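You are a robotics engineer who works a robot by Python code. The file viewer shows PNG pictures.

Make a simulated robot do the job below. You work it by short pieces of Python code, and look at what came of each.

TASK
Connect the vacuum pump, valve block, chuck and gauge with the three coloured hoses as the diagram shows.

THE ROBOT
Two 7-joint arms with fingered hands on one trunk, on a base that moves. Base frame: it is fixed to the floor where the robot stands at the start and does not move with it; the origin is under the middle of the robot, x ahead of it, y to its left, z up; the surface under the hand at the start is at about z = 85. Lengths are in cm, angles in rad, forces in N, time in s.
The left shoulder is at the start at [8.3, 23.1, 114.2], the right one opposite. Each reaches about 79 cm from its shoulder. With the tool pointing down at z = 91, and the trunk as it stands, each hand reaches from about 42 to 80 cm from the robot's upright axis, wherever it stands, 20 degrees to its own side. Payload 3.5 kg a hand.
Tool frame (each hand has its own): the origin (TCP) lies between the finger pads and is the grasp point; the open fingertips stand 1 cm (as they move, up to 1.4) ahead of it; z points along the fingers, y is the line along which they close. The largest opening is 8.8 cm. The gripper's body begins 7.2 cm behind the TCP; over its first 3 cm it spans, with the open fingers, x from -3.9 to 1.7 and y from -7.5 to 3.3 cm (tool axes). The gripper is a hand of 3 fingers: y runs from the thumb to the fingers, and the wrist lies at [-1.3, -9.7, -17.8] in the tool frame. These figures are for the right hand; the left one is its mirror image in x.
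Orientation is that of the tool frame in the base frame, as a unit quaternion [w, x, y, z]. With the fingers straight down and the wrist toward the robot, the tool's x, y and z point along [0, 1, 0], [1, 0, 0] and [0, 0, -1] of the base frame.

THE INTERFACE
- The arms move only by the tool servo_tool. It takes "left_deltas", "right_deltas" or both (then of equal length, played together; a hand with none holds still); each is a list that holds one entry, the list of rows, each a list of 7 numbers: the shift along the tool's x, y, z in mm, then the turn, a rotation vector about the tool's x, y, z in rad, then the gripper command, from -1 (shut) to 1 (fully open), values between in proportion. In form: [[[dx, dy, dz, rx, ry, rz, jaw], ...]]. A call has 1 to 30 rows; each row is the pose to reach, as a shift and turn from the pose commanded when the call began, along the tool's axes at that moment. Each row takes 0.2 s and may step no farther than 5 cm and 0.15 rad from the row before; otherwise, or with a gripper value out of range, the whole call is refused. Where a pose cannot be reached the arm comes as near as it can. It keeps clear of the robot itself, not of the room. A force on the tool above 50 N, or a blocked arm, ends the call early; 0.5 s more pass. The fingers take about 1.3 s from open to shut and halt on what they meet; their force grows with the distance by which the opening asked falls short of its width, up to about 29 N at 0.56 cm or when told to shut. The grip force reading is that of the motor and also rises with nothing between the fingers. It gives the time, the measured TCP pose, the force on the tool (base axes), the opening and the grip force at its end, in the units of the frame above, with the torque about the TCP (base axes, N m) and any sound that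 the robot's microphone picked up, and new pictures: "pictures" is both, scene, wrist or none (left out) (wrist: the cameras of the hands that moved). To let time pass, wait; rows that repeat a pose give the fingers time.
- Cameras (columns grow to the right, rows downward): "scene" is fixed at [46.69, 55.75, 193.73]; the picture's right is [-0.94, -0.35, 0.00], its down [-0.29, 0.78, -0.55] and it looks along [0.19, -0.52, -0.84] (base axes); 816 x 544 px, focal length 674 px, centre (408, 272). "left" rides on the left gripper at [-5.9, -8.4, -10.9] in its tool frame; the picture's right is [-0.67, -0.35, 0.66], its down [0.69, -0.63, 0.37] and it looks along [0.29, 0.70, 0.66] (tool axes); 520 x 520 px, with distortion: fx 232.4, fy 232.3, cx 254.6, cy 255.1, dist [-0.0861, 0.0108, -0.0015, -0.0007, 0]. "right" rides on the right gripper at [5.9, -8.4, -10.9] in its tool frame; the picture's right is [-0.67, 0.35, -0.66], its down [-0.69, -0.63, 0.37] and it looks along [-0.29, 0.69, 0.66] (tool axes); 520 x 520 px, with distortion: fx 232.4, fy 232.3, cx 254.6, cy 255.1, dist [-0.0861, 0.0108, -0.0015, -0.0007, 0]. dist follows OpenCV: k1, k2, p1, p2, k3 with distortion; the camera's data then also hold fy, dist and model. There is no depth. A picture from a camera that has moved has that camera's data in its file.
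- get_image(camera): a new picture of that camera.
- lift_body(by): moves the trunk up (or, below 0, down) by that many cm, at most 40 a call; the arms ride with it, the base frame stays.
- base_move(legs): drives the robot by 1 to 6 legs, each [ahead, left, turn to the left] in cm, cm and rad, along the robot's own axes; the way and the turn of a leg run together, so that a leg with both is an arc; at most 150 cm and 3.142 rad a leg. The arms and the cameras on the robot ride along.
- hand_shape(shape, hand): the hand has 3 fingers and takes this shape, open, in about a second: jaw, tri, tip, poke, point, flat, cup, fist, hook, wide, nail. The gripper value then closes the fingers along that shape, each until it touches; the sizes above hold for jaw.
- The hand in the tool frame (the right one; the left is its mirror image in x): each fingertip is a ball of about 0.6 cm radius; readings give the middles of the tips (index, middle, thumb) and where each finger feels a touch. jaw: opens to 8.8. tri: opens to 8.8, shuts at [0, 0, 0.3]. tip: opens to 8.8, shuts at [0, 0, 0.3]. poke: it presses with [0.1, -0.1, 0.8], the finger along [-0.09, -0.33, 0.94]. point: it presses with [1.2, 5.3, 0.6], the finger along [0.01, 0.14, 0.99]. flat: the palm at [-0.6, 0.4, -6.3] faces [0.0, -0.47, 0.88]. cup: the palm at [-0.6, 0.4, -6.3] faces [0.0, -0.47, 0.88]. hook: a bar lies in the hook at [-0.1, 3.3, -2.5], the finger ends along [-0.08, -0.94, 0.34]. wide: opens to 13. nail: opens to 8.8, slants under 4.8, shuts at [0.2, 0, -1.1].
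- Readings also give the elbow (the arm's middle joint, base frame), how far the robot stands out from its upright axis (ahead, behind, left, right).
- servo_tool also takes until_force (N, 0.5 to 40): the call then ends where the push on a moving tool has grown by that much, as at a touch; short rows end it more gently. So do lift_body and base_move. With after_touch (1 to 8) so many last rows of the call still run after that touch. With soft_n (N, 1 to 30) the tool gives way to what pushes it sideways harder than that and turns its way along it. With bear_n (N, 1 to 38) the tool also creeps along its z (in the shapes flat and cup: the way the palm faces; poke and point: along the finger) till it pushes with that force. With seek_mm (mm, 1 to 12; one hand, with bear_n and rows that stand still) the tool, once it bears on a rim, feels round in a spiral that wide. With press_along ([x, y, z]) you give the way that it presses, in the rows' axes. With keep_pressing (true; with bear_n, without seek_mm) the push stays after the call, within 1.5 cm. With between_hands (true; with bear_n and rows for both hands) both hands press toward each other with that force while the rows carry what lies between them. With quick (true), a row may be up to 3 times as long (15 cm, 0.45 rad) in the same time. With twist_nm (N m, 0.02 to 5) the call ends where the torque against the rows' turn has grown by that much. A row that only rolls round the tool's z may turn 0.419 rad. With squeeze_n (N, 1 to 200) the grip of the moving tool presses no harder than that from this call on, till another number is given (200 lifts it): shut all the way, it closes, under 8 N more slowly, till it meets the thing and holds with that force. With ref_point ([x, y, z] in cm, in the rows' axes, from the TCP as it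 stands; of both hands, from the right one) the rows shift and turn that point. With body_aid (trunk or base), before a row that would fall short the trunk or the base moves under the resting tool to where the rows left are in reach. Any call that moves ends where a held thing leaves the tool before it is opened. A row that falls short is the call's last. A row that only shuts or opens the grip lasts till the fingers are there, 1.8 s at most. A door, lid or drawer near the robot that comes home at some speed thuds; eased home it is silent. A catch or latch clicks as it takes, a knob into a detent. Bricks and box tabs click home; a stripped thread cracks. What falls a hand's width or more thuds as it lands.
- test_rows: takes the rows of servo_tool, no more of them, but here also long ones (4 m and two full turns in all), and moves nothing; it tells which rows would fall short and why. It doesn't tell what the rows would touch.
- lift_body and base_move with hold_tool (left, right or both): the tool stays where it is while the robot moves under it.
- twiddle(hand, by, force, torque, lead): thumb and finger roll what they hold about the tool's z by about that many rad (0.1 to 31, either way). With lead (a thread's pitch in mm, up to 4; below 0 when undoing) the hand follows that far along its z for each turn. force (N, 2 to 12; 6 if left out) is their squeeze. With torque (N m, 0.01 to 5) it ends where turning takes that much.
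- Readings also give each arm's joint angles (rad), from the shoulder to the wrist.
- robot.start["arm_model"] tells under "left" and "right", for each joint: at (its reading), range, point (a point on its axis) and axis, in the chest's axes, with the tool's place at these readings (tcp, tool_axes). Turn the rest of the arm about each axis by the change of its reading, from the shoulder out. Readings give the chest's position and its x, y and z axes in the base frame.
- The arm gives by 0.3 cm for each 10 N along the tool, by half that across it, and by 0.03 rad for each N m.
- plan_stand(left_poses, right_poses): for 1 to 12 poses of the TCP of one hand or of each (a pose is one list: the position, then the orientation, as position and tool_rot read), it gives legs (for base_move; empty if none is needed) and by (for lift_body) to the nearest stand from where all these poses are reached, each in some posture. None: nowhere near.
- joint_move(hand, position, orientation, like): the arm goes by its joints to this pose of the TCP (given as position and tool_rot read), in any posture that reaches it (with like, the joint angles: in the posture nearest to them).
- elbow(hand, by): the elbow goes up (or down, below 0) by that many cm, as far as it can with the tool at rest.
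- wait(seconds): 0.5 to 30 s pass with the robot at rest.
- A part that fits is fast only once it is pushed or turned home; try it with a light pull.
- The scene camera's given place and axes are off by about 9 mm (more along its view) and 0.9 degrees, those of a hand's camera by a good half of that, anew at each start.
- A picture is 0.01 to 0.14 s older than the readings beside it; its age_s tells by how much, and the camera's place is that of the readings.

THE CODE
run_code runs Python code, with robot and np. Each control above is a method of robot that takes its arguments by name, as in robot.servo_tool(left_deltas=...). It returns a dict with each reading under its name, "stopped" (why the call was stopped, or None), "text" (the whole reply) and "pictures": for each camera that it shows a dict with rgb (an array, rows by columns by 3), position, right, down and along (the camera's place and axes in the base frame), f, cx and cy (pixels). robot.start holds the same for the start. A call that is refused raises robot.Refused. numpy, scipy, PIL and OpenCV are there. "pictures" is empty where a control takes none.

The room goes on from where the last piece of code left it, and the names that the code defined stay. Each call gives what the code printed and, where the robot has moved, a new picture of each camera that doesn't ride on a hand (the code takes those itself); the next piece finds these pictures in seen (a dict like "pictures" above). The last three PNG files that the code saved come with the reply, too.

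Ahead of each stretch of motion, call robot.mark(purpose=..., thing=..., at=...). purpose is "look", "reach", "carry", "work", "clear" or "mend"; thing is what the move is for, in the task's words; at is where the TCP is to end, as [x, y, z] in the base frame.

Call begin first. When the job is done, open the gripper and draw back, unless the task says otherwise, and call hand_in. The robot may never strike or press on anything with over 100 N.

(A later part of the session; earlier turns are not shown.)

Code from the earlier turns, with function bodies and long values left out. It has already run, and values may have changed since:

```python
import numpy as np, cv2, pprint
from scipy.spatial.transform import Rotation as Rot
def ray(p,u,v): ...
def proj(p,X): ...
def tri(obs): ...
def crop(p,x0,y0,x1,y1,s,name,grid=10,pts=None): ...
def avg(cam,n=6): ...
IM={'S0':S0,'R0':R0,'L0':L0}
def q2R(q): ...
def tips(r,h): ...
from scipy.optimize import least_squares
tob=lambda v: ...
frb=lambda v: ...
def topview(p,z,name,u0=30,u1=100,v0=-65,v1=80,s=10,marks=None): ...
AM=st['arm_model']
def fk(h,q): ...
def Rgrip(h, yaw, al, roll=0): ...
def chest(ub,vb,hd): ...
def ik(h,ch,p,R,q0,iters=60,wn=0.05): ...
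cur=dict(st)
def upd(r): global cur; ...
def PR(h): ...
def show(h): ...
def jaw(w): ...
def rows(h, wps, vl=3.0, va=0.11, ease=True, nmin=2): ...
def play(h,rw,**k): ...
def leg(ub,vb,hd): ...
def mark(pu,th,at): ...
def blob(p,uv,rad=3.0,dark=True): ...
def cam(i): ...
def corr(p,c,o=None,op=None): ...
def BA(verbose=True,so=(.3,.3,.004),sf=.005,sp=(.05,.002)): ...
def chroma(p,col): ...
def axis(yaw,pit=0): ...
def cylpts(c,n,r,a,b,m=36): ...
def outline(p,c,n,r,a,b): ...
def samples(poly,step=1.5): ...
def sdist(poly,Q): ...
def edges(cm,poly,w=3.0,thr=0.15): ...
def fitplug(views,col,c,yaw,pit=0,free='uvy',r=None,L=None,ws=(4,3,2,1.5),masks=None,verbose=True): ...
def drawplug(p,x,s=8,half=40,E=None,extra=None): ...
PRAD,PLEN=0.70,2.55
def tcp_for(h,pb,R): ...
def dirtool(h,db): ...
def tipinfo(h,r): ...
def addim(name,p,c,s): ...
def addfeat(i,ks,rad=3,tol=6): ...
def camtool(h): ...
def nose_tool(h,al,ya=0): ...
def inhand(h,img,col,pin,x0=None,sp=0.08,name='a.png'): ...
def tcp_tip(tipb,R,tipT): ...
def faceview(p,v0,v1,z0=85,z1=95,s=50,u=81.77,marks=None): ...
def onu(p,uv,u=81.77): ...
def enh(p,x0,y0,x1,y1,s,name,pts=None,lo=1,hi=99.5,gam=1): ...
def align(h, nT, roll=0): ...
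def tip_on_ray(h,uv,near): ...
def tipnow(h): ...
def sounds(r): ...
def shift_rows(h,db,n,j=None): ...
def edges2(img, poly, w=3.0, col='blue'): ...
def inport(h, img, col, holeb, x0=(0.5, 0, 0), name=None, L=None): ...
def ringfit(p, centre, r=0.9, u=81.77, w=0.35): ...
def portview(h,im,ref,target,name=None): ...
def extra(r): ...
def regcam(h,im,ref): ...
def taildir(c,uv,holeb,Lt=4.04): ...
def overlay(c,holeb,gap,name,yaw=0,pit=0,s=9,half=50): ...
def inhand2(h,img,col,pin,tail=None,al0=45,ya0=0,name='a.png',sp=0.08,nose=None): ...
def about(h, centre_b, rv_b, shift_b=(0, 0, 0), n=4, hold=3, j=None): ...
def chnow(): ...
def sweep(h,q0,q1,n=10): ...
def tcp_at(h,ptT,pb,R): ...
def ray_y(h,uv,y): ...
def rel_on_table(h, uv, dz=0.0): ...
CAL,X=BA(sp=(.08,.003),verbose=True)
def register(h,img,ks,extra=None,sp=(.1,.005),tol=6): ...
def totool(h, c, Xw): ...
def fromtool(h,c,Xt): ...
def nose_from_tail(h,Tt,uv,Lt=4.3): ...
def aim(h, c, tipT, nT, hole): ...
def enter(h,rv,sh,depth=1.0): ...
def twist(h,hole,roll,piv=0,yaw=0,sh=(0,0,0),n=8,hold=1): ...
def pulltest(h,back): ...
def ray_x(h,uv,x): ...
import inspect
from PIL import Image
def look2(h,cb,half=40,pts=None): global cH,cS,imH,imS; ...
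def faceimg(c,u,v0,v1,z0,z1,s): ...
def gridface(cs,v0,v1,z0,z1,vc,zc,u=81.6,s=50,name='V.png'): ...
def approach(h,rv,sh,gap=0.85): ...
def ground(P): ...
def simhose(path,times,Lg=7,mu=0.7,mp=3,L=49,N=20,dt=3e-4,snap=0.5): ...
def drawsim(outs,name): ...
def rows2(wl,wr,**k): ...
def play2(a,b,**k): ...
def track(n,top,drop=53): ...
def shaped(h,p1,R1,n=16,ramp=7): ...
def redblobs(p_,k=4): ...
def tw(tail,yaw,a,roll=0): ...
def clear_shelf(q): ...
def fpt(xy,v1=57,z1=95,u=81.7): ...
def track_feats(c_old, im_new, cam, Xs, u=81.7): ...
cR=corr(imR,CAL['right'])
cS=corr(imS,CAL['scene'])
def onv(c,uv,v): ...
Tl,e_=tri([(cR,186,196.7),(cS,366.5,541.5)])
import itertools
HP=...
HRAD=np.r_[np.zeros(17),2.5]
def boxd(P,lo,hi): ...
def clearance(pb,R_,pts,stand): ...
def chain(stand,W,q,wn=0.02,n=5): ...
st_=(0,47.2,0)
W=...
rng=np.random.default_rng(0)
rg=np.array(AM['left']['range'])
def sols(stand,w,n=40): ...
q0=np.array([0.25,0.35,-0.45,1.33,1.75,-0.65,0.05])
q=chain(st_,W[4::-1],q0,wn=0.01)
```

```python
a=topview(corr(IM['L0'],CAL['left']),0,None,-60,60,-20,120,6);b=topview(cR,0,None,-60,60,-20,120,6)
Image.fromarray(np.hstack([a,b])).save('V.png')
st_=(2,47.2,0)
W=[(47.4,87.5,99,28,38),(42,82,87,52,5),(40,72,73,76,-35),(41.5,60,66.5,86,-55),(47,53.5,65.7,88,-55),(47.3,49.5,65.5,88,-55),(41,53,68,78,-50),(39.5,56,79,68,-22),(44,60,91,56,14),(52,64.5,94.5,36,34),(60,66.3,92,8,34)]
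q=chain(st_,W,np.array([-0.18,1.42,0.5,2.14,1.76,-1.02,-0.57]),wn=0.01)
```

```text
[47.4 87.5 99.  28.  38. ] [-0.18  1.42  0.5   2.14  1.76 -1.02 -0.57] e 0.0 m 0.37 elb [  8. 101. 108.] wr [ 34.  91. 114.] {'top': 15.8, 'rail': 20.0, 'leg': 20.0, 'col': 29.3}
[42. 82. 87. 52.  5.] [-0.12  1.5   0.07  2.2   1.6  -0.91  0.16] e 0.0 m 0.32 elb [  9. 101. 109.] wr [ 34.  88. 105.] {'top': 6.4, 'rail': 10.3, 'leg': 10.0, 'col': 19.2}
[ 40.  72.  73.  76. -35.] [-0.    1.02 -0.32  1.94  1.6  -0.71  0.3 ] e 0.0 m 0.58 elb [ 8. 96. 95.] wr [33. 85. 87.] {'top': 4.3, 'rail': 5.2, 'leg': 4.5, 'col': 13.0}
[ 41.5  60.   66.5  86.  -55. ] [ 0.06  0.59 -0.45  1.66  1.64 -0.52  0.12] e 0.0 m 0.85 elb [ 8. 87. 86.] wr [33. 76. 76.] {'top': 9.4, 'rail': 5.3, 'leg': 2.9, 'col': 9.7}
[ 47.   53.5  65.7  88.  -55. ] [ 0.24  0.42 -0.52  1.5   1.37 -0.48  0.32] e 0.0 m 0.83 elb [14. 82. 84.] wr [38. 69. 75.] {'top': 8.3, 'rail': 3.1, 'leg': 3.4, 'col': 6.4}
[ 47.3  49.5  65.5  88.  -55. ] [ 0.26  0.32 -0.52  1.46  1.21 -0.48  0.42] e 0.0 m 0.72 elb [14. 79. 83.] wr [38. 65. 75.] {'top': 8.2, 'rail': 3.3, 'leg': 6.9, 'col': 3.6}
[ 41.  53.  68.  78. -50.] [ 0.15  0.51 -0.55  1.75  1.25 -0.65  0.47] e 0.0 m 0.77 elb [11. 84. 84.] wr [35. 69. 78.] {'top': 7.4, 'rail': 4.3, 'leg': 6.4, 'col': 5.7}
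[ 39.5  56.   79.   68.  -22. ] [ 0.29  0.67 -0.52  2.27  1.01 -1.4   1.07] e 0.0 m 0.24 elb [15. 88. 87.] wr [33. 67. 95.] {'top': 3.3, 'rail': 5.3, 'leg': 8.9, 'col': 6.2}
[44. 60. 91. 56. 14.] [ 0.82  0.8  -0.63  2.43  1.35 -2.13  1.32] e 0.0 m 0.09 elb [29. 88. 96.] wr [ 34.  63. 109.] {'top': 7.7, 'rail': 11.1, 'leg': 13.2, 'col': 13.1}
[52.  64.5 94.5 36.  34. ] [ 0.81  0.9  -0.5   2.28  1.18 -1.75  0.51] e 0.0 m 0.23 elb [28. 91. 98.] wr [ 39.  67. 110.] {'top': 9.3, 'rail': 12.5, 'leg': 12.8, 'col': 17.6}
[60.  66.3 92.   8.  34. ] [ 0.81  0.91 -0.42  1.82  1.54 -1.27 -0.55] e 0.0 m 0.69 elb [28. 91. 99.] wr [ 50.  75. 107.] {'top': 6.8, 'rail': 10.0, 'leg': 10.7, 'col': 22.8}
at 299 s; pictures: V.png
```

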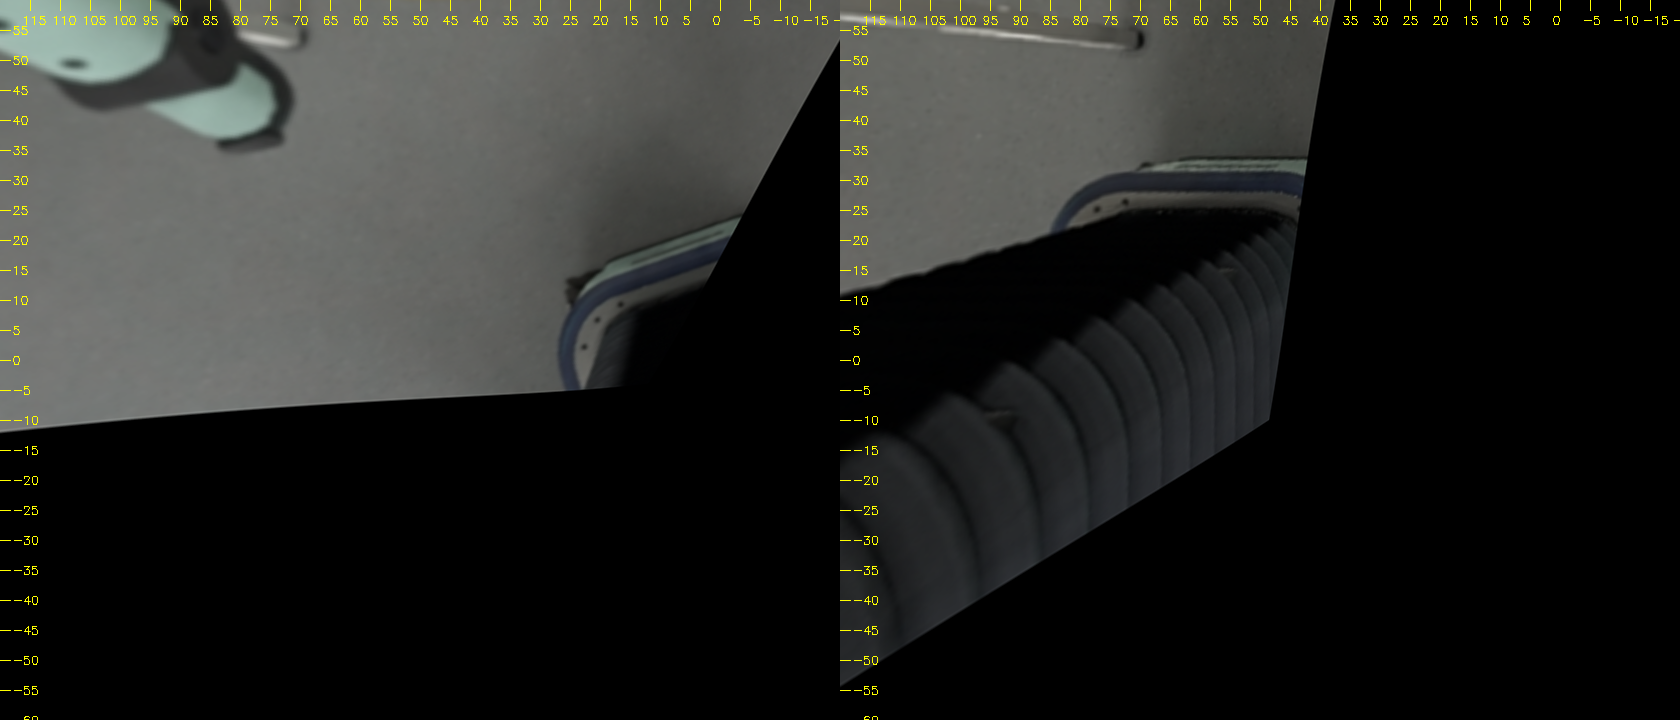

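```python
mark('mend','red hose',[47.3,49.3,65.3])
r=upd(robot.base_move(legs=[leg(1,47.2,0)]));show('left');print(r.get('heard'))
r=upd(robot.elbow(hand='left',by=-20));show('left');print(r['text'][:200])
h='left'
W=[(42,82,87,52,5),(40,72,73,76,-35),(41.5,60,66.5,86,-55)]
wp=[(w[:3],Rgrip(h,w[3],w[4]),jaw(3.0)) for w in W]
rw=rows(h,wp,vl=2.8,va=0.115);print(len(rw),robot.test_rows(left_deltas=[rw])['text'][:400])
q=chain((1,47.2,0),[(*tob(PR(h)[0]),28,38)]+W+[(47,53.5,65.7,88,-55),(47.3,49.5,65.5,88,-55)],np.array(cur['left_joint angles']),wn=0.0)
```

```text
left t 300.5 stop None | tcp [46.179 87.413 99.17 ] F [0.407 0.353 0.   ] open 1.88 grip 0.1
   q [0.517, 2.21, -0.707, 2.183, 2.503, -0.157, -1.421] elbow [  8.4  96.5 128.4] stand [ 1.  46.7] 0.4 chest z 112.17
None
left t 303.0 stop None | tcp [46.429 87.394 98.94 ] F [-0.094 -0.033 -0.3  ] open 1.88 grip 0.1
   q [2.456, 2.194, -2.398, 2.185, 1.737, -0.668, -0.707] elbow [  5.8 100.  117.1] stand [ 1.  46.7] 0.4 chest z 112.29
time: 303.0
left_position: [72.47, 67.39, 98.94]
left_tool_rot: [-0.027, 0.943, 0.072, 0.324]
left_ft_force: [-0.1, 0.0, -0.3]
left_ft_torque: [0.01, 0.01, -0.02]
left_opening: 1.88
left_grasp_force: 
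21 every row is in reach
left fingertips at the last pose, as now bent (base frame): [[60.5, 43.2, 67.5], [60.0, 46.6, 68.4], [57.7, 44.5, 67.5]]
[46.429 87.394 98.94  28.    38.   ] [ 2.45  2.2  -2.4   2.18  1.74 -0.67 -0.72] e 0.0 m 0.17 elb [  6. 100. 117.] wr [ 33.  91. 114.] {'top': 15.9, 'rail': 20.1, 'leg': 20.0, 'col': 29.2}
[42. 82. 87. 52.  5.] [ 2.19  1.84 -2.57  2.19  1.41 -0.34  0.18] e 0.0 m 0.00 elb [ 14.  99. 122.] wr [ 34.  88. 105.] {'top': 6.4, 'rail': 10.3, 'leg': 10.0, 'col': 19.7}
[ 40.  72.  73.  76. -35.] [ 0.77  1.44 -1.43  1.94  0.95  0.06  0.96] e 0.0 m 0.58 elb [ 19.  99. 108.] wr [33. 85. 87.] {'top': 4.3, 'rail': 5.2, 'leg': 4.5, 'col': 13.7}
[ 41.5  60.   66.5  86.  -55. ] [ 0.47  0.95 -1.14  1.65  0.98  0.13  0.9 ] e 0.0 m 0.86 elb [18. 93. 93.] wr [33. 76. 76.] {'top': 9.4, 'rail': 5.3, 'leg': 2.9, 'col': 10.6}
[ 47.   53.5  65.7  88.  -55. ] [ 0.51  0.68 -0.99  1.48  1.01 -0.06  0.89] e 0.0 m 1.04 elb [20. 87. 89.] wr [38. 69. 75.] {'top': 8.3, 'rail': 3.1, 'leg': 3.4, 'col': 10.2}
[ 47.3  49.5  65.5  88.  -55. ] [ 0.46  0.53 -0.88  1.44  0.93 -0.18  0.89] e 0.0 m 0.93 elb [19. 83. 86.] wr [38. 65. 75.] {'top': 8.2, 'rail': 3.3, 'leg': 6.9, 'col': 7.2}
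at 303 s; pictures: scene
```

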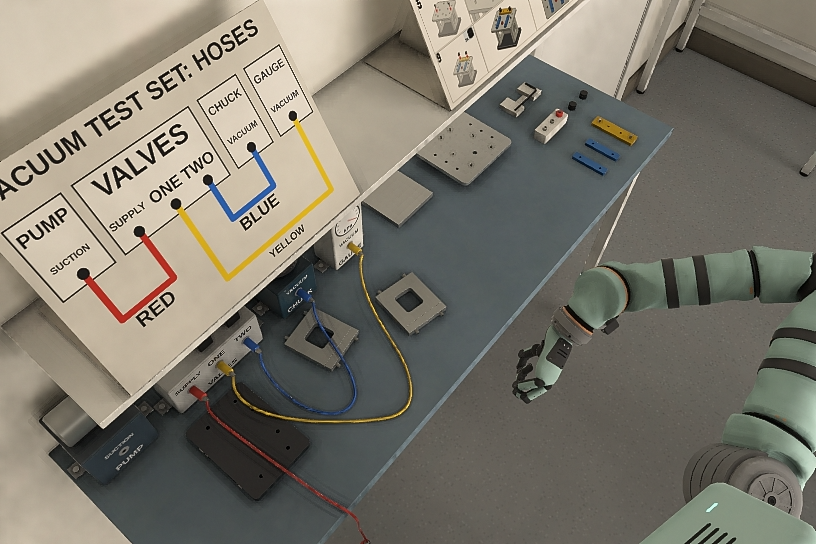

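```python
mark('reach','red hose',[47.3,49.3,65.3])
r=play(h,rw);tipinfo(h,r);print(r.get('heard'))
imH=avg(h,8);cH=corr(imH,CAL[h]);imR=avg('right',8);cR2=corr(imR,CAL['right'])
Image.fromarray(np.hstack([cv2.resize(i['rgb'],None,fx=1.7,fy=1.7,interpolation=cv2.INTER_CUBIC) for i in (imH,imR)])).save('L.png')
print(redblobs(imH,5),redblobs(imR,3),proj(cH,Tl),proj(cR2,Tl))
```

```text
left t 307.7 stop None | tcp [41.47  59.908 66.72 ] F [ 0.16  -0.156 -0.2  ] open 2.94 grip 0.0
   q [0.707, 0.995, -1.489, 1.655, 1.386, 0.372, 0.539] elbow [21.9 92.9 96.5] stand [ 1.  46.7] 0.4 chest z 112.32
   tips [[-0.11, 2.09, -1.11], [0.72, -0.22, -3.96], [-0.11, -2.09, -1.15]] touch None 
   bench [[43.61, 60.6, 67.46], [39.45, 60.94, 67.46]]
None
[([393.3, 27.9], 300), ([321.8, 249.2], 224)] [([179.7, 246.6], 40), ([275.5, 381.4], 31), ([427.0, 397.0], 9)] [[337.319 231.181]] [[188.316 247.696]]
at 308 s; pictures: scene, L.png
```

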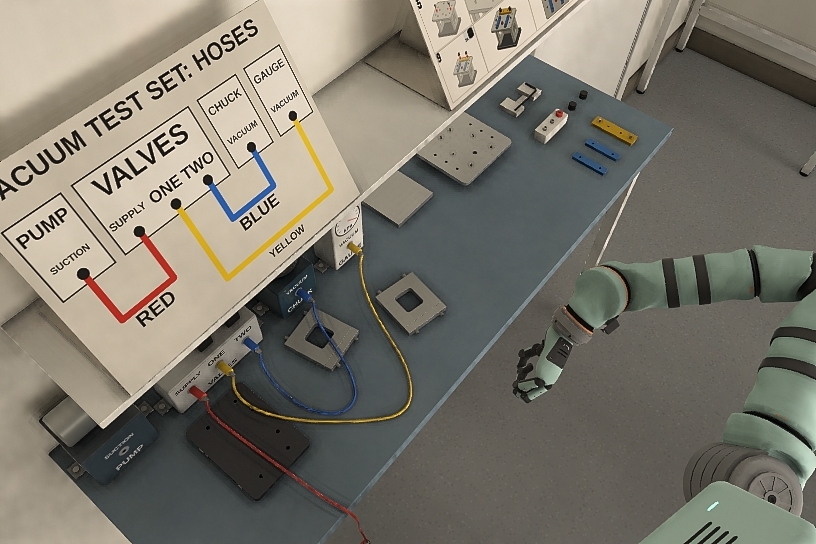

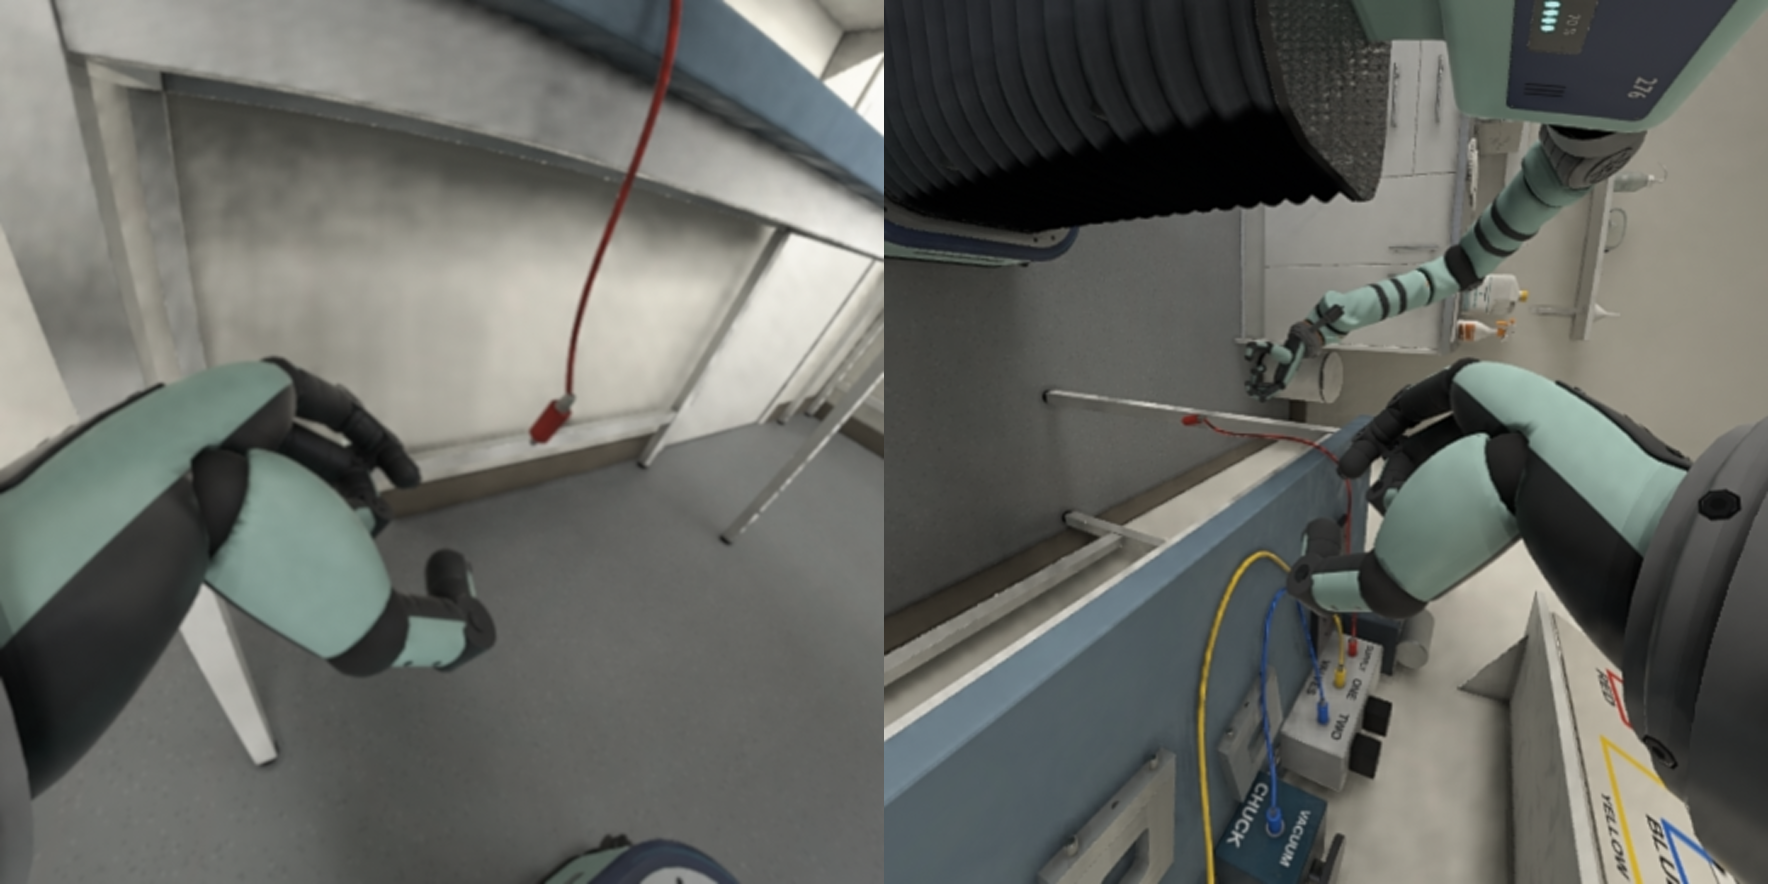

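```python
a=crop(cH,300,220,350,270,16,None);b=crop(cR2,160,222,210,272,16,None)
def fitfree(views,c,n,col='red',ws=(4,3,2,1.5),extra=None,prior=None):
    cms=[chroma(p_,col) for p_ in views];x=np.r_[c,n[0]/-n[2],n[1]/-n[2]]
    nn=lambda x:np.array([x[3],x[4],-1])/np.linalg.norm([x[3],x[4],-1])
    polys=lambda x:[outline(p_,frb(x[:3]),frb(nn(x)),PRAD-0.02,-PLEN/2,PLEN/2) for p_ in views]
    for w in ws:
        Es=[edges(cm,po,w,0.12) for cm,po in zip(cms,polys(x))]
        Es=[E[np.linalg.norm(E-proj(p_,frb(x[:3]-nn(x)*(PLEN/2+0.5)))[0],axis=1)>0.55*232/np.linalg.norm(frb(x[:3])-p_['position'])] for E,p_ in zip(Es,views)]
        def res(x):
            r=[sdist(po,E) for po,E in zip(polys(x),Es) if len(E)]
            for p_,uv,s in (extra or []): r.append((proj(p_,frb(x[:3]+nn(x)*s))[0]-uv)*1.5)
            return np.concatenate(r)
        x=least_squares(res,x,loss='soft_l1',f_scale=0.5).x
    print('centre',x[:3],'axis',nn(x),[len(E) for E in Es],np.median(np.abs(res(x))).round(2));return x[:3],nn(x)
def showfit(c,cb,n,half=25,s=16,pts=None):
    u,v=proj(c,frb(cb))[0];x0,y0=int(u-half),int(v-half)
    P=frb(np.array([cb-n*(PLEN/2+0.92),cb+n*(PLEN/2+0.87)]))
    if pts is not None: P=np.vstack([P,pts])
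    im=crop(c,x0,y0,x0+2*half,y0+2*half,s,None,pts=proj(c,P));im=np.clip(255*(im/255.)**0.7,0,255).astype(np.uint8)
    po=(outline(c,frb(cb),frb(n),PRAD,-PLEN/2,PLEN/2)-[x0,y0]+.5)*s;cv2.polylines(im,[(po*16).astype(np.int32)],True,(0,255,0),1,cv2.LINE_AA,4);return im
C0,e_=tri([(cH,321.8,249.2),(cR2,179.7,246.6)]);print(tob(C0),e_)
C1,e_=tri([(cH,321.8,249.2),(cR,178.2,198.1)]);print(tob(C1),e_)
cb,nb=fitfree([cH,cR2],tob(C0),np.array([0.15,0.1,-1]))
Image.fromarray(np.hstack([showfit(cH,cb,nb),showfit(cR2,cb,nb)])).save('V.png')
W=[(41.5,60,66.5,86,-55),(47,53.5,65.7,88,-55),(47.3,49.5,65.5,88,-55),(41,53,68,78,-50),(39.5,56,79,68,-22),(44,60,91,56,14),(52,64.5,94.5,36,34),(60,66.3,92,8,34)]
q=chain((1,46.7,0),W,np.array(cur['left_joint angles']),wn=0.0)
chain((12,47.2,0),[(71,66.3,92,8,34),(75,66.3,89,0,30),(80.8,66.3,88.8,0,30)],q,wn=0.0);
```

```text
[47.407 49.575 64.996] [0.26, 0.26]
[47.437 49.659 65.133] [0.14, 0.14]
centre [47.243 50.074 65.499] axis [ 0.443 -0.385 -0.809] [44, 26] 0.98
[ 41.5  60.   66.5  86.  -55. ] [ 0.71  1.01 -1.5   1.66  1.37  0.38  0.57] e 0.0 m 0.86 elb [22. 93. 97.] wr [33. 76. 76.] {'top': 9.4, 'rail': 5.3, 'leg': 2.9, 'col': 10.7}
[ 47.   53.5  65.7  88.  -55. ] [ 0.77  0.79 -1.42  1.48  1.71  0.27  0.31] e 0.0 m 1.03 elb [25. 87. 93.] wr [38. 69. 75.] {'top': 8.3, 'rail': 3.1, 'leg': 3.4, 'col': 11.9}
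[ 47.3  49.5  65.5  88.  -55. ] [ 0.84  0.7  -1.5   1.45  1.92  0.34  0.11] e 0.0 m 0.94 elb [27. 85. 93.] wr [38. 65. 75.] {'top': 8.2, 'rail': 3.3, 'leg': 6.9, 'col': 10.7}
[ 41.  53.  68.  78. -50.] [ 0.9   0.91 -1.64  1.74  2.    0.33 -0.04] e 0.0 m 0.77 elb [27. 89. 97.] wr [35. 69. 78.] {'top': 7.4, 'rail': 4.3, 'leg': 6.4, 'col': 9.6}
[ 39.5  56.   79.   68.  -22. ] [ 1.79  0.96 -2.31  2.25  2.76  0.74 -0.78] e 0.0 m 0.10 elb [ 35.  85. 117.] wr [33. 67. 95.] {'top': 3.3, 'rail': 5.3, 'leg': 8.9, 'col': 8.4}
[44. 60. 91. 56. 14.] [ 2.68  0.47 -2.57  2.43  2.86  0.72 -0.66] e 12.3 m 0.00 elb [ 28.  65. 138.] wr [ 31.  58. 110.] {'top': 7.7, 'rail': 11.1, 'leg': 13.2, 'col': 13.8}
[52.  64.5 94.5 36.  34. ] [ 2.59  0.82 -2.57  2.29  2.86  0.69 -1.49] e 12.0 m 0.00 elb [ 29.  76. 136.] wr [ 37.  63. 112.] {'top': 9.3, 'rail': 12.5, 'leg': 12.8, 'col': 18.5}
[60.  66.3 92.   8.  34. ] [ 2.05  1.18 -2.25  1.79  2.68 -0.08 -1.59] e 0.0 m 0.18 elb [ 31.  88. 125.] wr [ 50.  75. 107.] {'top': 6.8, 'rail': 10.0, 'leg': 10.7, 'col': 27.8}
[71.  66.3 92.   8.  34. ] [ 2.05  1.16 -2.26  1.79  2.68 -0.06 -1.59] e 0.0 m 0.18 elb [ 42.  88. 125.] wr [ 61.  75. 107.] {'top': 6.8, 'rail': 10.0, 'leg': 13.9, 'col': 27.6}
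[75.  66.3 89.   0.  30. ] [ 1.76  1.09 -1.93  1.45  2.8  -0.46 -1.68] e 0.0 m 0.07 elb [ 45.  88. 118.] wr [ 67.  76. 105.] {'top': 3.8, 'rail': 7.0, 'leg': 14.4, 'col': 32.2}
[80.8 66.3 88.8  0.  30. ] [ 1.66  0.91 -1.78  1.06  2.86 -0.7  -1.67] e 0.0 m 0.00 elb [ 47.  84. 115.] wr [ 73.  76. 105.] {'top': 3.6, 'rail': 6.8, 'leg': 18.2, 'col': 30.7}
at 308 s; pictures: V.png
```

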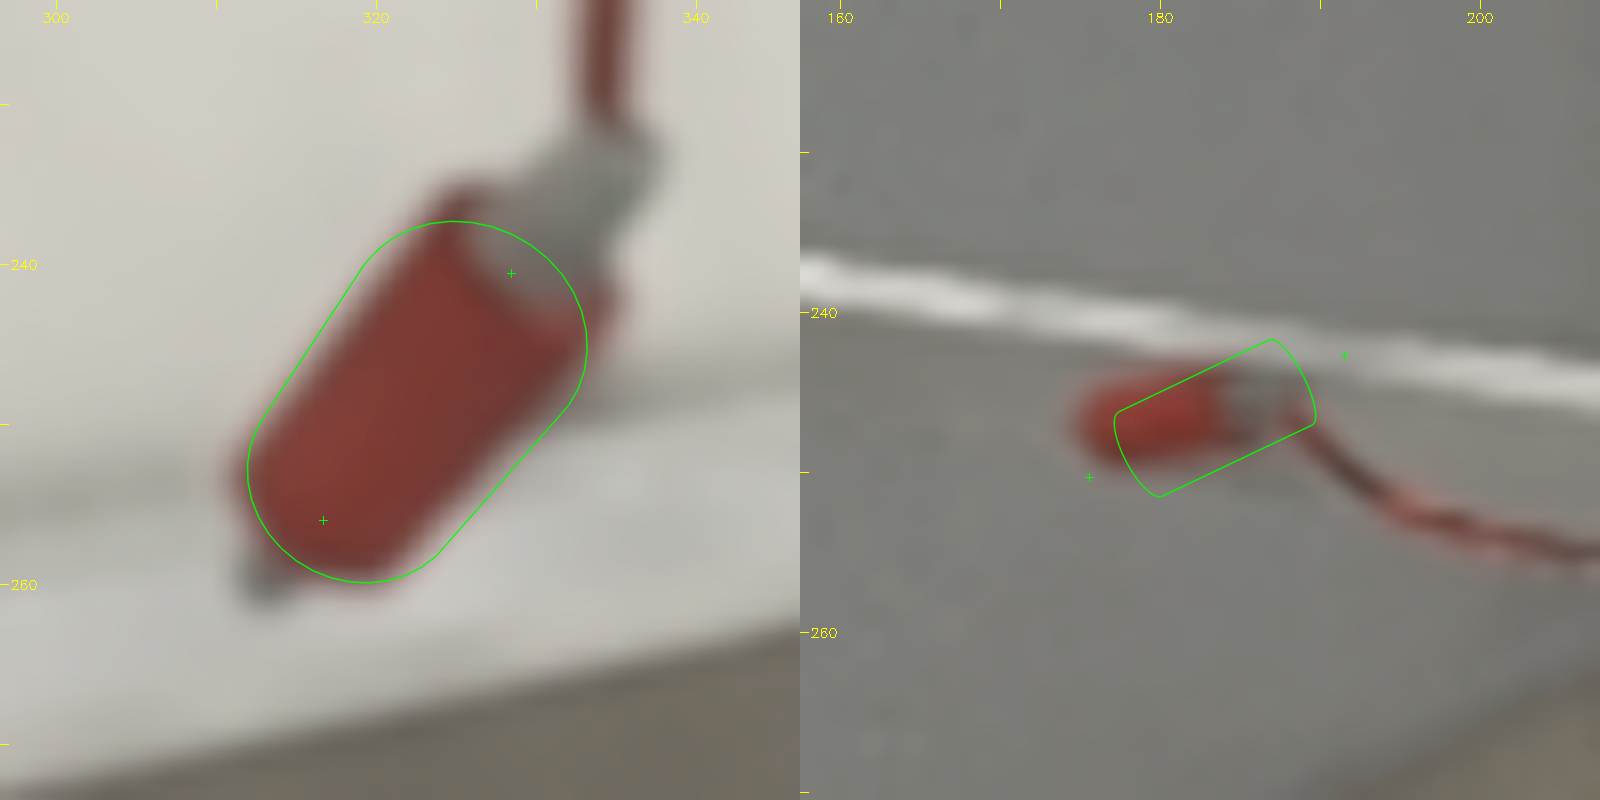

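```python
def plane(c,a,b): return np.cross(ray(c,*a)[1],ray(c,*b)[1])
pl=plane(cH,(334.5,233.3),(313,259.5));pr=plane(cR2,(187.2,244.8),(174.5,247.6));pr1=plane(cR,(186,196.3),(172.5,200.2))
for pp_ in (pr,pr1):
    d=tob(np.cross(pl,pp_));d=d/np.linalg.norm(d)*-np.sign(d[2]);print('axis',d)
Cm=tob(C1);o=cH['position'];dist=np.linalg.norm(C1-o)
dt_,dn_=ray(cH,334.5,233.3)[1],ray(cH,313,259.5)[1]
for rt in (dist-1.8,dist-1.5,dist-1.2):
    T_=o+dt_*rt;b_=dn_@(o-T_);s=-b_+np.sqrt(b_*b_-((o-T_)@(o-T_)-4.3**2));N_=o+dn_*s;print(tob(T_),tob(N_-T_)/4.3)
print(dist)
R2=Rgrip(h,88,-55);p2=np.array([44,56.5,65.3])
q2,e,pts,m=ik(h,chnow(),frb(p2),R2,[0.15,0.5,-0.48,1.55,1.5,-0.5,0.2],wn=0.0);print(q2.round(2),e,pts[3].round(0))
sweep(h,cur['left_joint angles'],q2,8)
cp,cRm=chnow()
for s in np.linspace(0,1,9):
    t,Rr,pts,_=fk(h,np.array(cur['left_joint angles'])*(1-s)+q2*s);print(clearance(tob(cRm@t+cp),cRm@Rr,tob(pts@cRm.T+cp),(1,46.7,0)))
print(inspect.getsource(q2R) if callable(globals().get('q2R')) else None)
```

```text
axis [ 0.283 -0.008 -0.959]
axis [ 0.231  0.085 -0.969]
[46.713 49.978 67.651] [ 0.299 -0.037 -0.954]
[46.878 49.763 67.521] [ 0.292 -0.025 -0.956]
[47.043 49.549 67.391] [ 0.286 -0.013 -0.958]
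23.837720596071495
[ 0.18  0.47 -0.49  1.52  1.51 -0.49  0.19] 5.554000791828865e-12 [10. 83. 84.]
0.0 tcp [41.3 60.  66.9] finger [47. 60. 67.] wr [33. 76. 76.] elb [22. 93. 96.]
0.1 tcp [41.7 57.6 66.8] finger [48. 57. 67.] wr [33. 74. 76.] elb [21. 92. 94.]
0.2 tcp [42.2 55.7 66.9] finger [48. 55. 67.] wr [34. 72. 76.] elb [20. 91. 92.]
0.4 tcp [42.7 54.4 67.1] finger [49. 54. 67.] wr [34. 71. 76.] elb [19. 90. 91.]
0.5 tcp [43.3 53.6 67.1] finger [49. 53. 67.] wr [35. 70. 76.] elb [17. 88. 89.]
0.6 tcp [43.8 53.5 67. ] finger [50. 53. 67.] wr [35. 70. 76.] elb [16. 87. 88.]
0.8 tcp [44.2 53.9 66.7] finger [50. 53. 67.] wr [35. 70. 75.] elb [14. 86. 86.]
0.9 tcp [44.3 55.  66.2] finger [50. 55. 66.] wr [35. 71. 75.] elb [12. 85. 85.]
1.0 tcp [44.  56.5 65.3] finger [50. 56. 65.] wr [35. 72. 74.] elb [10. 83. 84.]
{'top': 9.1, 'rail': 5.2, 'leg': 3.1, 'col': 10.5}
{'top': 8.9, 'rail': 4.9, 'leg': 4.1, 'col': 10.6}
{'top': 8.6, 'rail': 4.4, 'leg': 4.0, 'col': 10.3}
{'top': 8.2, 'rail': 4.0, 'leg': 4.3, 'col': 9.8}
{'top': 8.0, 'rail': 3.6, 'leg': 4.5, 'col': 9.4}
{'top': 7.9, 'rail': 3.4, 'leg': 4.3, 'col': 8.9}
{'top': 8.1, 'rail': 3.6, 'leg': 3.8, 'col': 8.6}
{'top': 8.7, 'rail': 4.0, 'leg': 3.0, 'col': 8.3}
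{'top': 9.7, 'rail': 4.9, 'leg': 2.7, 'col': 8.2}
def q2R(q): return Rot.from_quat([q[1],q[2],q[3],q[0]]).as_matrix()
at 308 s; pictures: none, as the robot has not moved
```

```python
def Rnd(n,D,a):
    n=np.array(n,float);n/=np.linalg.norm(n);D=np.array(D,float);D-=n*(D@n);D/=np.linalg.norm(D);a=np.radians(a)
    z=frb(n*np.sin(a)+D*np.cos(a));x_=frb(n*np.cos(a)-D*np.sin(a));return np.c_[x_,np.cross(z,x_),z]
nb=np.array([0.28,-0.01,-0.96]);Cb=np.array([47.45,49.65,65.15])
RG=Rnd(nb,[-0.05,-1,0],39);midL=np.array([-0.13,0,-1.1])
gG=tcp_at(h,midL,Cb-0.4*nb,RG);print(gG)
o,d=ray(cH,97,42);o=tob(o);d=tob(d);print('apron',[ (o+d*(u_-o[0])/d[0]).round(1) for u_ in (51,53)])
p2=gG+[-1.0,6.5,0]
q2,e,pts,m=ik(h,chnow(),frb(p2),RG,[0.05,0.45,-0.4,1.55,1.6,-0.6,0.2],wn=0.0);print(q2.round(2),e,pts[3].round(0))
sweep(h,cur['left_joint angles'],q2,8)
for s in np.linspace(0,1,5):
    t,Rr,pts,_=fk(h,np.array(cur['left_joint angles'])*(1-s)+q2*s);print(clearance(tob(cRm@t+cp),cRm@Rr,tob(pts@cRm.T+cp),(1,46.7,0)))
q3,e,pts,m=ik(h,chnow(),frb(gG),RG,q2,wn=0.0);print(q3.round(2),e,pts[3].round(0),clearance(gG,RG,pts,(1,46.7,0)))
W=[(41,53,68,80,-48),(39.5,56,79,68,-22),(44,60,91,56,14),(52,64.5,94.5,36,34),(60,66.3,92,8,34)]
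q=chain((1,46.7,0),W,q3,wn=0.0)
```

```text
[47.522 48.874 64.77 ]
apron [array([51. , 66.7, 78. ]), array([53. , 66.8, 78.1])]
[ 0.15  0.25 -0.3   1.39  1.76 -0.52 -0.49] 7.213029931377139e-08 [ 9. 78. 82.]
0.0 tcp [41.3 60.  66.9] finger [47. 60. 67.] wr [33. 76. 76.] elb [22. 93. 96.]
0.1 tcp [42.5 56.8 66.9] finger [48. 56. 67.] wr [34. 73. 76.] elb [21. 91. 94.]
0.2 tcp [43.6 54.4 67.1] finger [50. 54. 68.] wr [35. 71. 76.] elb [20. 90. 91.]
0.4 tcp [44.8 52.6 67.4] finger [51. 52. 68.] wr [36. 69. 76.] elb [19. 88. 89.]
0.5 tcp [45.8 51.7 67.6] finger [52. 51. 69.] wr [36. 68. 76.] elb [17. 86. 87.]
0.6 tcp [46.7 51.7 67.5] finger [52. 51. 69.] wr [37. 68. 75.] elb [16. 84. 86.]
0.8 tcp [47.2 52.3 67.1] finger [53. 52. 69.] wr [37. 68. 75.] elb [14. 82. 84.]
0.9 tcp [47.2 53.6 66.1] finger [53. 53. 68.] wr [36. 69. 73.] elb [11. 80. 83.]
1.0 tcp [46.5 55.4 64.8] finger [52. 55. 66.] wr [35. 71. 72.] elb [ 9. 78. 82.]
{'top': 9.1, 'rail': 5.2, 'leg': 3.1, 'col': 10.5}
{'top': 7.6, 'rail': 3.2, 'leg': 3.9, 'col': 10.1}
{'top': 6.3, 'rail': 1.6, 'leg': 5.7, 'col': 8.5}
{'top': 6.6, 'rail': 1.8, 'leg': 5.1, 'col': 6.6}
{'top': 9.0, 'rail': 4.0, 'leg': 2.1, 'col': 5.0}
[ 0.22  0.15 -0.39  1.33  1.59 -0.4  -0.43] 2.987646608046584e-10 [11. 74. 82.] {'top': 8.9, 'rail': 3.6, 'leg': 8.3, 'col': 0.9}
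[ 41.  53.  68.  80. -48.] [ 0.09  0.36 -0.38  1.75  1.2  -0.83  0.44] e 0.0 m 0.76 elb [ 8. 80. 83.] wr [34. 69. 79.] {'top': 7.3, 'rail': 4.3, 'leg': 6.5, 'col': 4.5}
[ 39.5  56.   79.   68.  -22. ] [ 0.24  0.54 -0.41  2.24  1.06 -1.51  0.95] e 0.0 m 0.28 elb [13. 84. 85.] wr [33. 67. 95.] {'top': 3.3, 'rail': 5.3, 'leg': 8.9, 'col': 5.8}
[44. 60. 91. 56. 14.] [ 0.74  0.7  -0.52  2.39  1.35 -2.2   1.22] e 0.0 m 0.12 elb [27. 86. 93.] wr [ 34.  63. 109.] {'top': 7.7, 'rail': 11.1, 'leg': 13.2, 'col': 13.4}
[52.  64.5 94.5 36.  34. ] [ 0.75  0.79 -0.38  2.24  1.19 -1.83  0.4 ] e 0.0 m 0.27 elb [26. 88. 95.] wr [ 39.  67. 110.] {'top': 9.3, 'rail': 12.5, 'leg': 12.8, 'col': 17.4}
[60.  66.3 92.   8.  34. ] [ 0.79  0.8  -0.3   1.77  1.54 -1.4  -0.59] e 0.0 m 0.74 elb [27. 88. 96.] wr [ 50.  75. 107.] {'top': 6.8, 'rail': 10.0, 'leg': 10.7, 'col': 20.9}
at 308 s; pictures: none, as the robot has not moved
```

```python
p2=gG+[-3.2,8,0]
q2,e,pts,m=ik(h,chnow(),frb(p2),RG,[0.08,0.42,-0.4,1.5,1.7,-0.5,-0.4],wn=0.0);print(q2.round(2),e,pts[3].round(0))
sweep(h,cur['left_joint angles'],q2,6)
cl=[clearance(tob(cRm@t+cp),cRm@Rr,tob(pts@cRm.T+cp),(1,46.7,0)) for s in np.linspace(0,1,7) for t,Rr,pts,_ in [fk(h,np.array(cur['left_joint angles'])*(1-s)+q2*s)]];print(cl)
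if min(min(c_.values()) for c_ in cl)>2.3:
    qq=Rot.from_matrix(RG).as_quat()
    r=upd(robot.joint_move(hand='left',position=[float(a) for a in frb(p2)],orientation=[float(qq[3]),*map(float,qq[:3])],like=[float(a) for a in q2]));show(h);tipinfo(h,r);print(r.get('heard'))
    cH1=cH;imH=avg(h,8);cH=corr(imH,CAL[h]);imR=avg('right',8);cR2=corr(imR,CAL['right'])
    Image.fromarray(np.hstack([showfit(cH,Cb,nb,half=40,s=10,pts=tips(cur,h)),showfit(cR2,Cb,nb,half=40,s=10,pts=tips(cur,h))])).save('V.png')
```

```text
[ 0.09  0.32 -0.34  1.46  1.83 -0.49 -0.53] 4.913086313680126e-12 [ 7. 80. 83.]
0.0 tcp [41.3 60.  66.9] finger [47. 60. 67.] wr [33. 76. 76.] elb [22. 93. 96.]
0.2 tcp [42.2 56.3 66.7] finger [48. 56. 67.] wr [34. 72. 75.] elb [21. 91. 93.]
0.3 tcp [43.2 53.8 66.8] finger [49. 53. 68.] wr [34. 70. 75.] elb [19. 89. 90.]
0.5 tcp [44.1 52.6 67. ] finger [50. 52. 68.] wr [35. 69. 75.] elb [16. 87. 88.]
0.7 tcp [44.8 52.8 66.8] finger [51. 52. 68.] wr [35. 69. 75.] elb [14. 85. 85.]
0.8 tcp [45.  54.3 66.1] finger [51. 54. 68.] wr [35. 70. 74.] elb [11. 82. 84.]
1.0 tcp [44.3 56.9 64.8] finger [50. 57. 66.] wr [33. 72. 72.] elb [ 7. 80. 83.]
[{'top': 9.1, 'rail': 5.2, 'leg': 3.1, 'col': 10.5}, {'top': 8.6, 'rail': 4.5, 'leg': 4.0, 'col': 10.3}, {'top': 8.0, 'rail': 3.7, 'leg': 4.6, 'col': 9.2}, {'top': 7.5, 'rail': 3.0, 'leg': 5.3, 'col': 8.2}, {'top': 7.4, 'rail': 2.7, 'leg': 4.9, 'col': 7.3}, {'top': 8.1, 'rail': 3.3, 'leg': 3.6, 'col': 6.6}, {'top': 9.7, 'rail': 4.9, 'leg': 3.3, 'col': 6.2}]
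left t 309.5 stop None | tcp [44.332 56.899 64.78 ] F [-0.534 -0.291  0.6  ] open 2.94 grip 0.1
   q [0.082, 0.326, -0.337, 1.477, 1.824, -0.492, -0.525] elbow [ 7.1 79.6 82.6] stand [ 1.  46.7] 0.4 chest z 112.34
   tips [[-0.11, 2.09, -1.11], [0.72, -0.22, -3.96], [-0.11, -2.09, -1.15]] touch None 
   bench [[46.16, 57.59, 66.12], [42.15, 57.84, 64.98]]
None
at 310 s; pictures: scene, V.png
```

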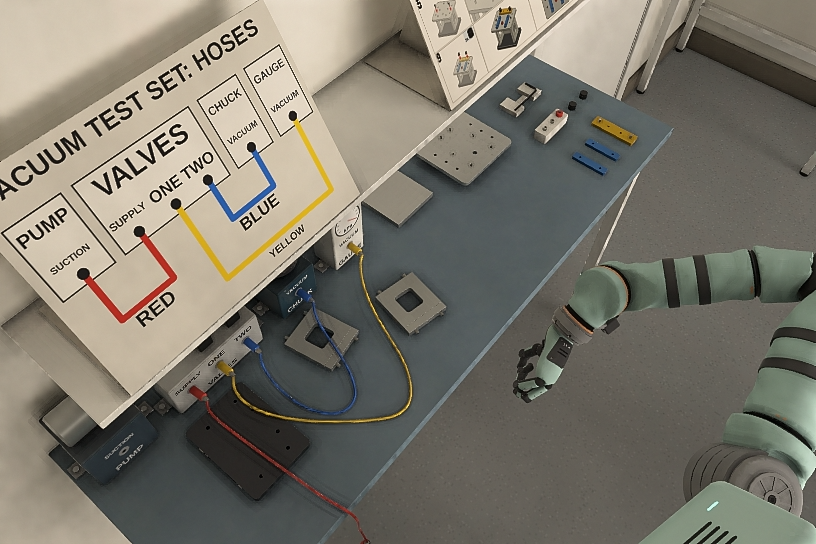

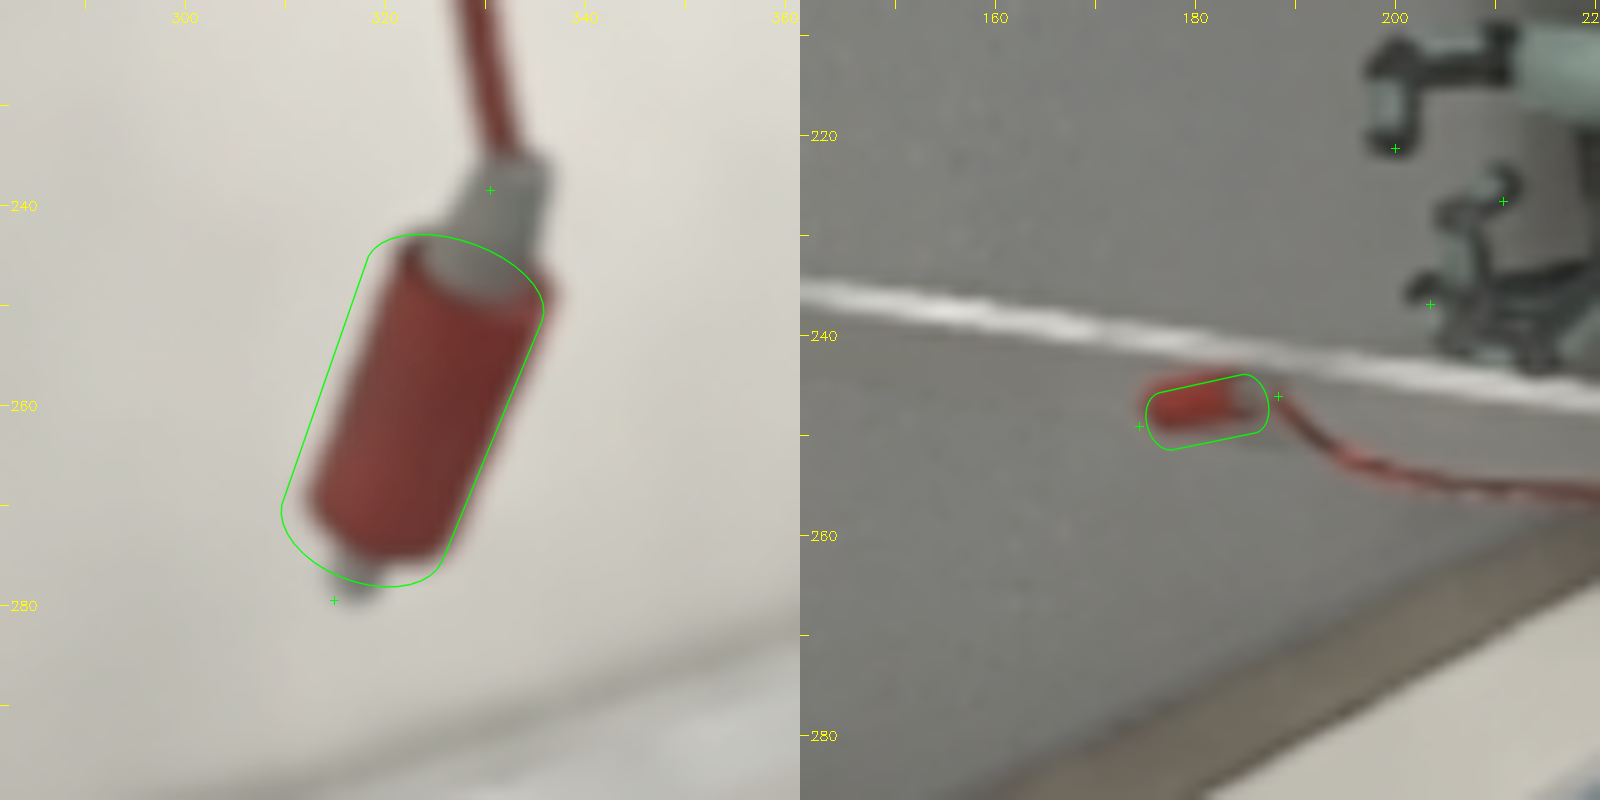

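```python
def shifted(c,duv):
    q=dict(c);q['cx']=c['cx']+duv[0];q['cy']=c['cy']+duv[1];return q
cRs=shifted(cR2,(-0.7,-1.5))
C2,e_=tri([(cH,324.8,259.2),(cRs,180.3,246.4)]);print(tob(C2),e_)
C3,e_=tri([(cH,324.8,259.2),(cH1,323.0,247.3),(cRs,180.3,246.4)]);print(tob(C3),e_)
Cb=tob(C2);p,R=PR(h);Db=tob(R@np.array([-np.sin(np.radians(39)),0,np.cos(np.radians(39))]));print(Db)
gG=tcp_at(h,midL,Cb-0.4*nb,RG);print(gG)
rw=rows(h,[(gG-4.5*Db+[-0.6,0,0],RG,None),(gG-2.2*Db,RG,None)],vl=1.1,va=0.08)
r=play(h,rw);tipinfo(h,r)
cH2=cH;imH=avg(h,8);cH=corr(imH,CAL[h]);imR=avg('right',8);cR2=corr(imR,CAL['right']);cRs=shifted(cR2,(-0.7,-1.5))
Image.fromarray(np.hstack([showfit(cH,Cb,nb,half=40,s=10,pts=tips(cur,h)),showfit(cRs,Cb,nb,half=25,s=16,pts=tips(cur,h))])).save('V.png')
```

```text
[47.424 49.426 65.267] [0.01, 0.01]
[47.507 49.47  65.279] [0.1, 0.17, 0.07]
[-0.053 -0.999 -0.007]
[47.496 48.65  64.887]
left t 312.1 stop None | tcp [47.657 50.811 64.85 ] F [ 0.196 -0.567  0.1  ] open 2.94 grip 0.0
   q [0.215, 0.237, -0.429, 1.372, 1.644, -0.365, -0.419] elbow [11.3 76.7 82.3] stand [ 1.  46.7] 0.4 chest z 112.33
   tips [[-0.11, 2.09, -1.11], [0.72, -0.22, -3.96], [-0.11, -2.09, -1.15]] touch None 
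   bench [[49.48, 51.52, 66.19], [45.46, 51.74, 65.05]]
at 312 s; pictures: scene, V.png
```

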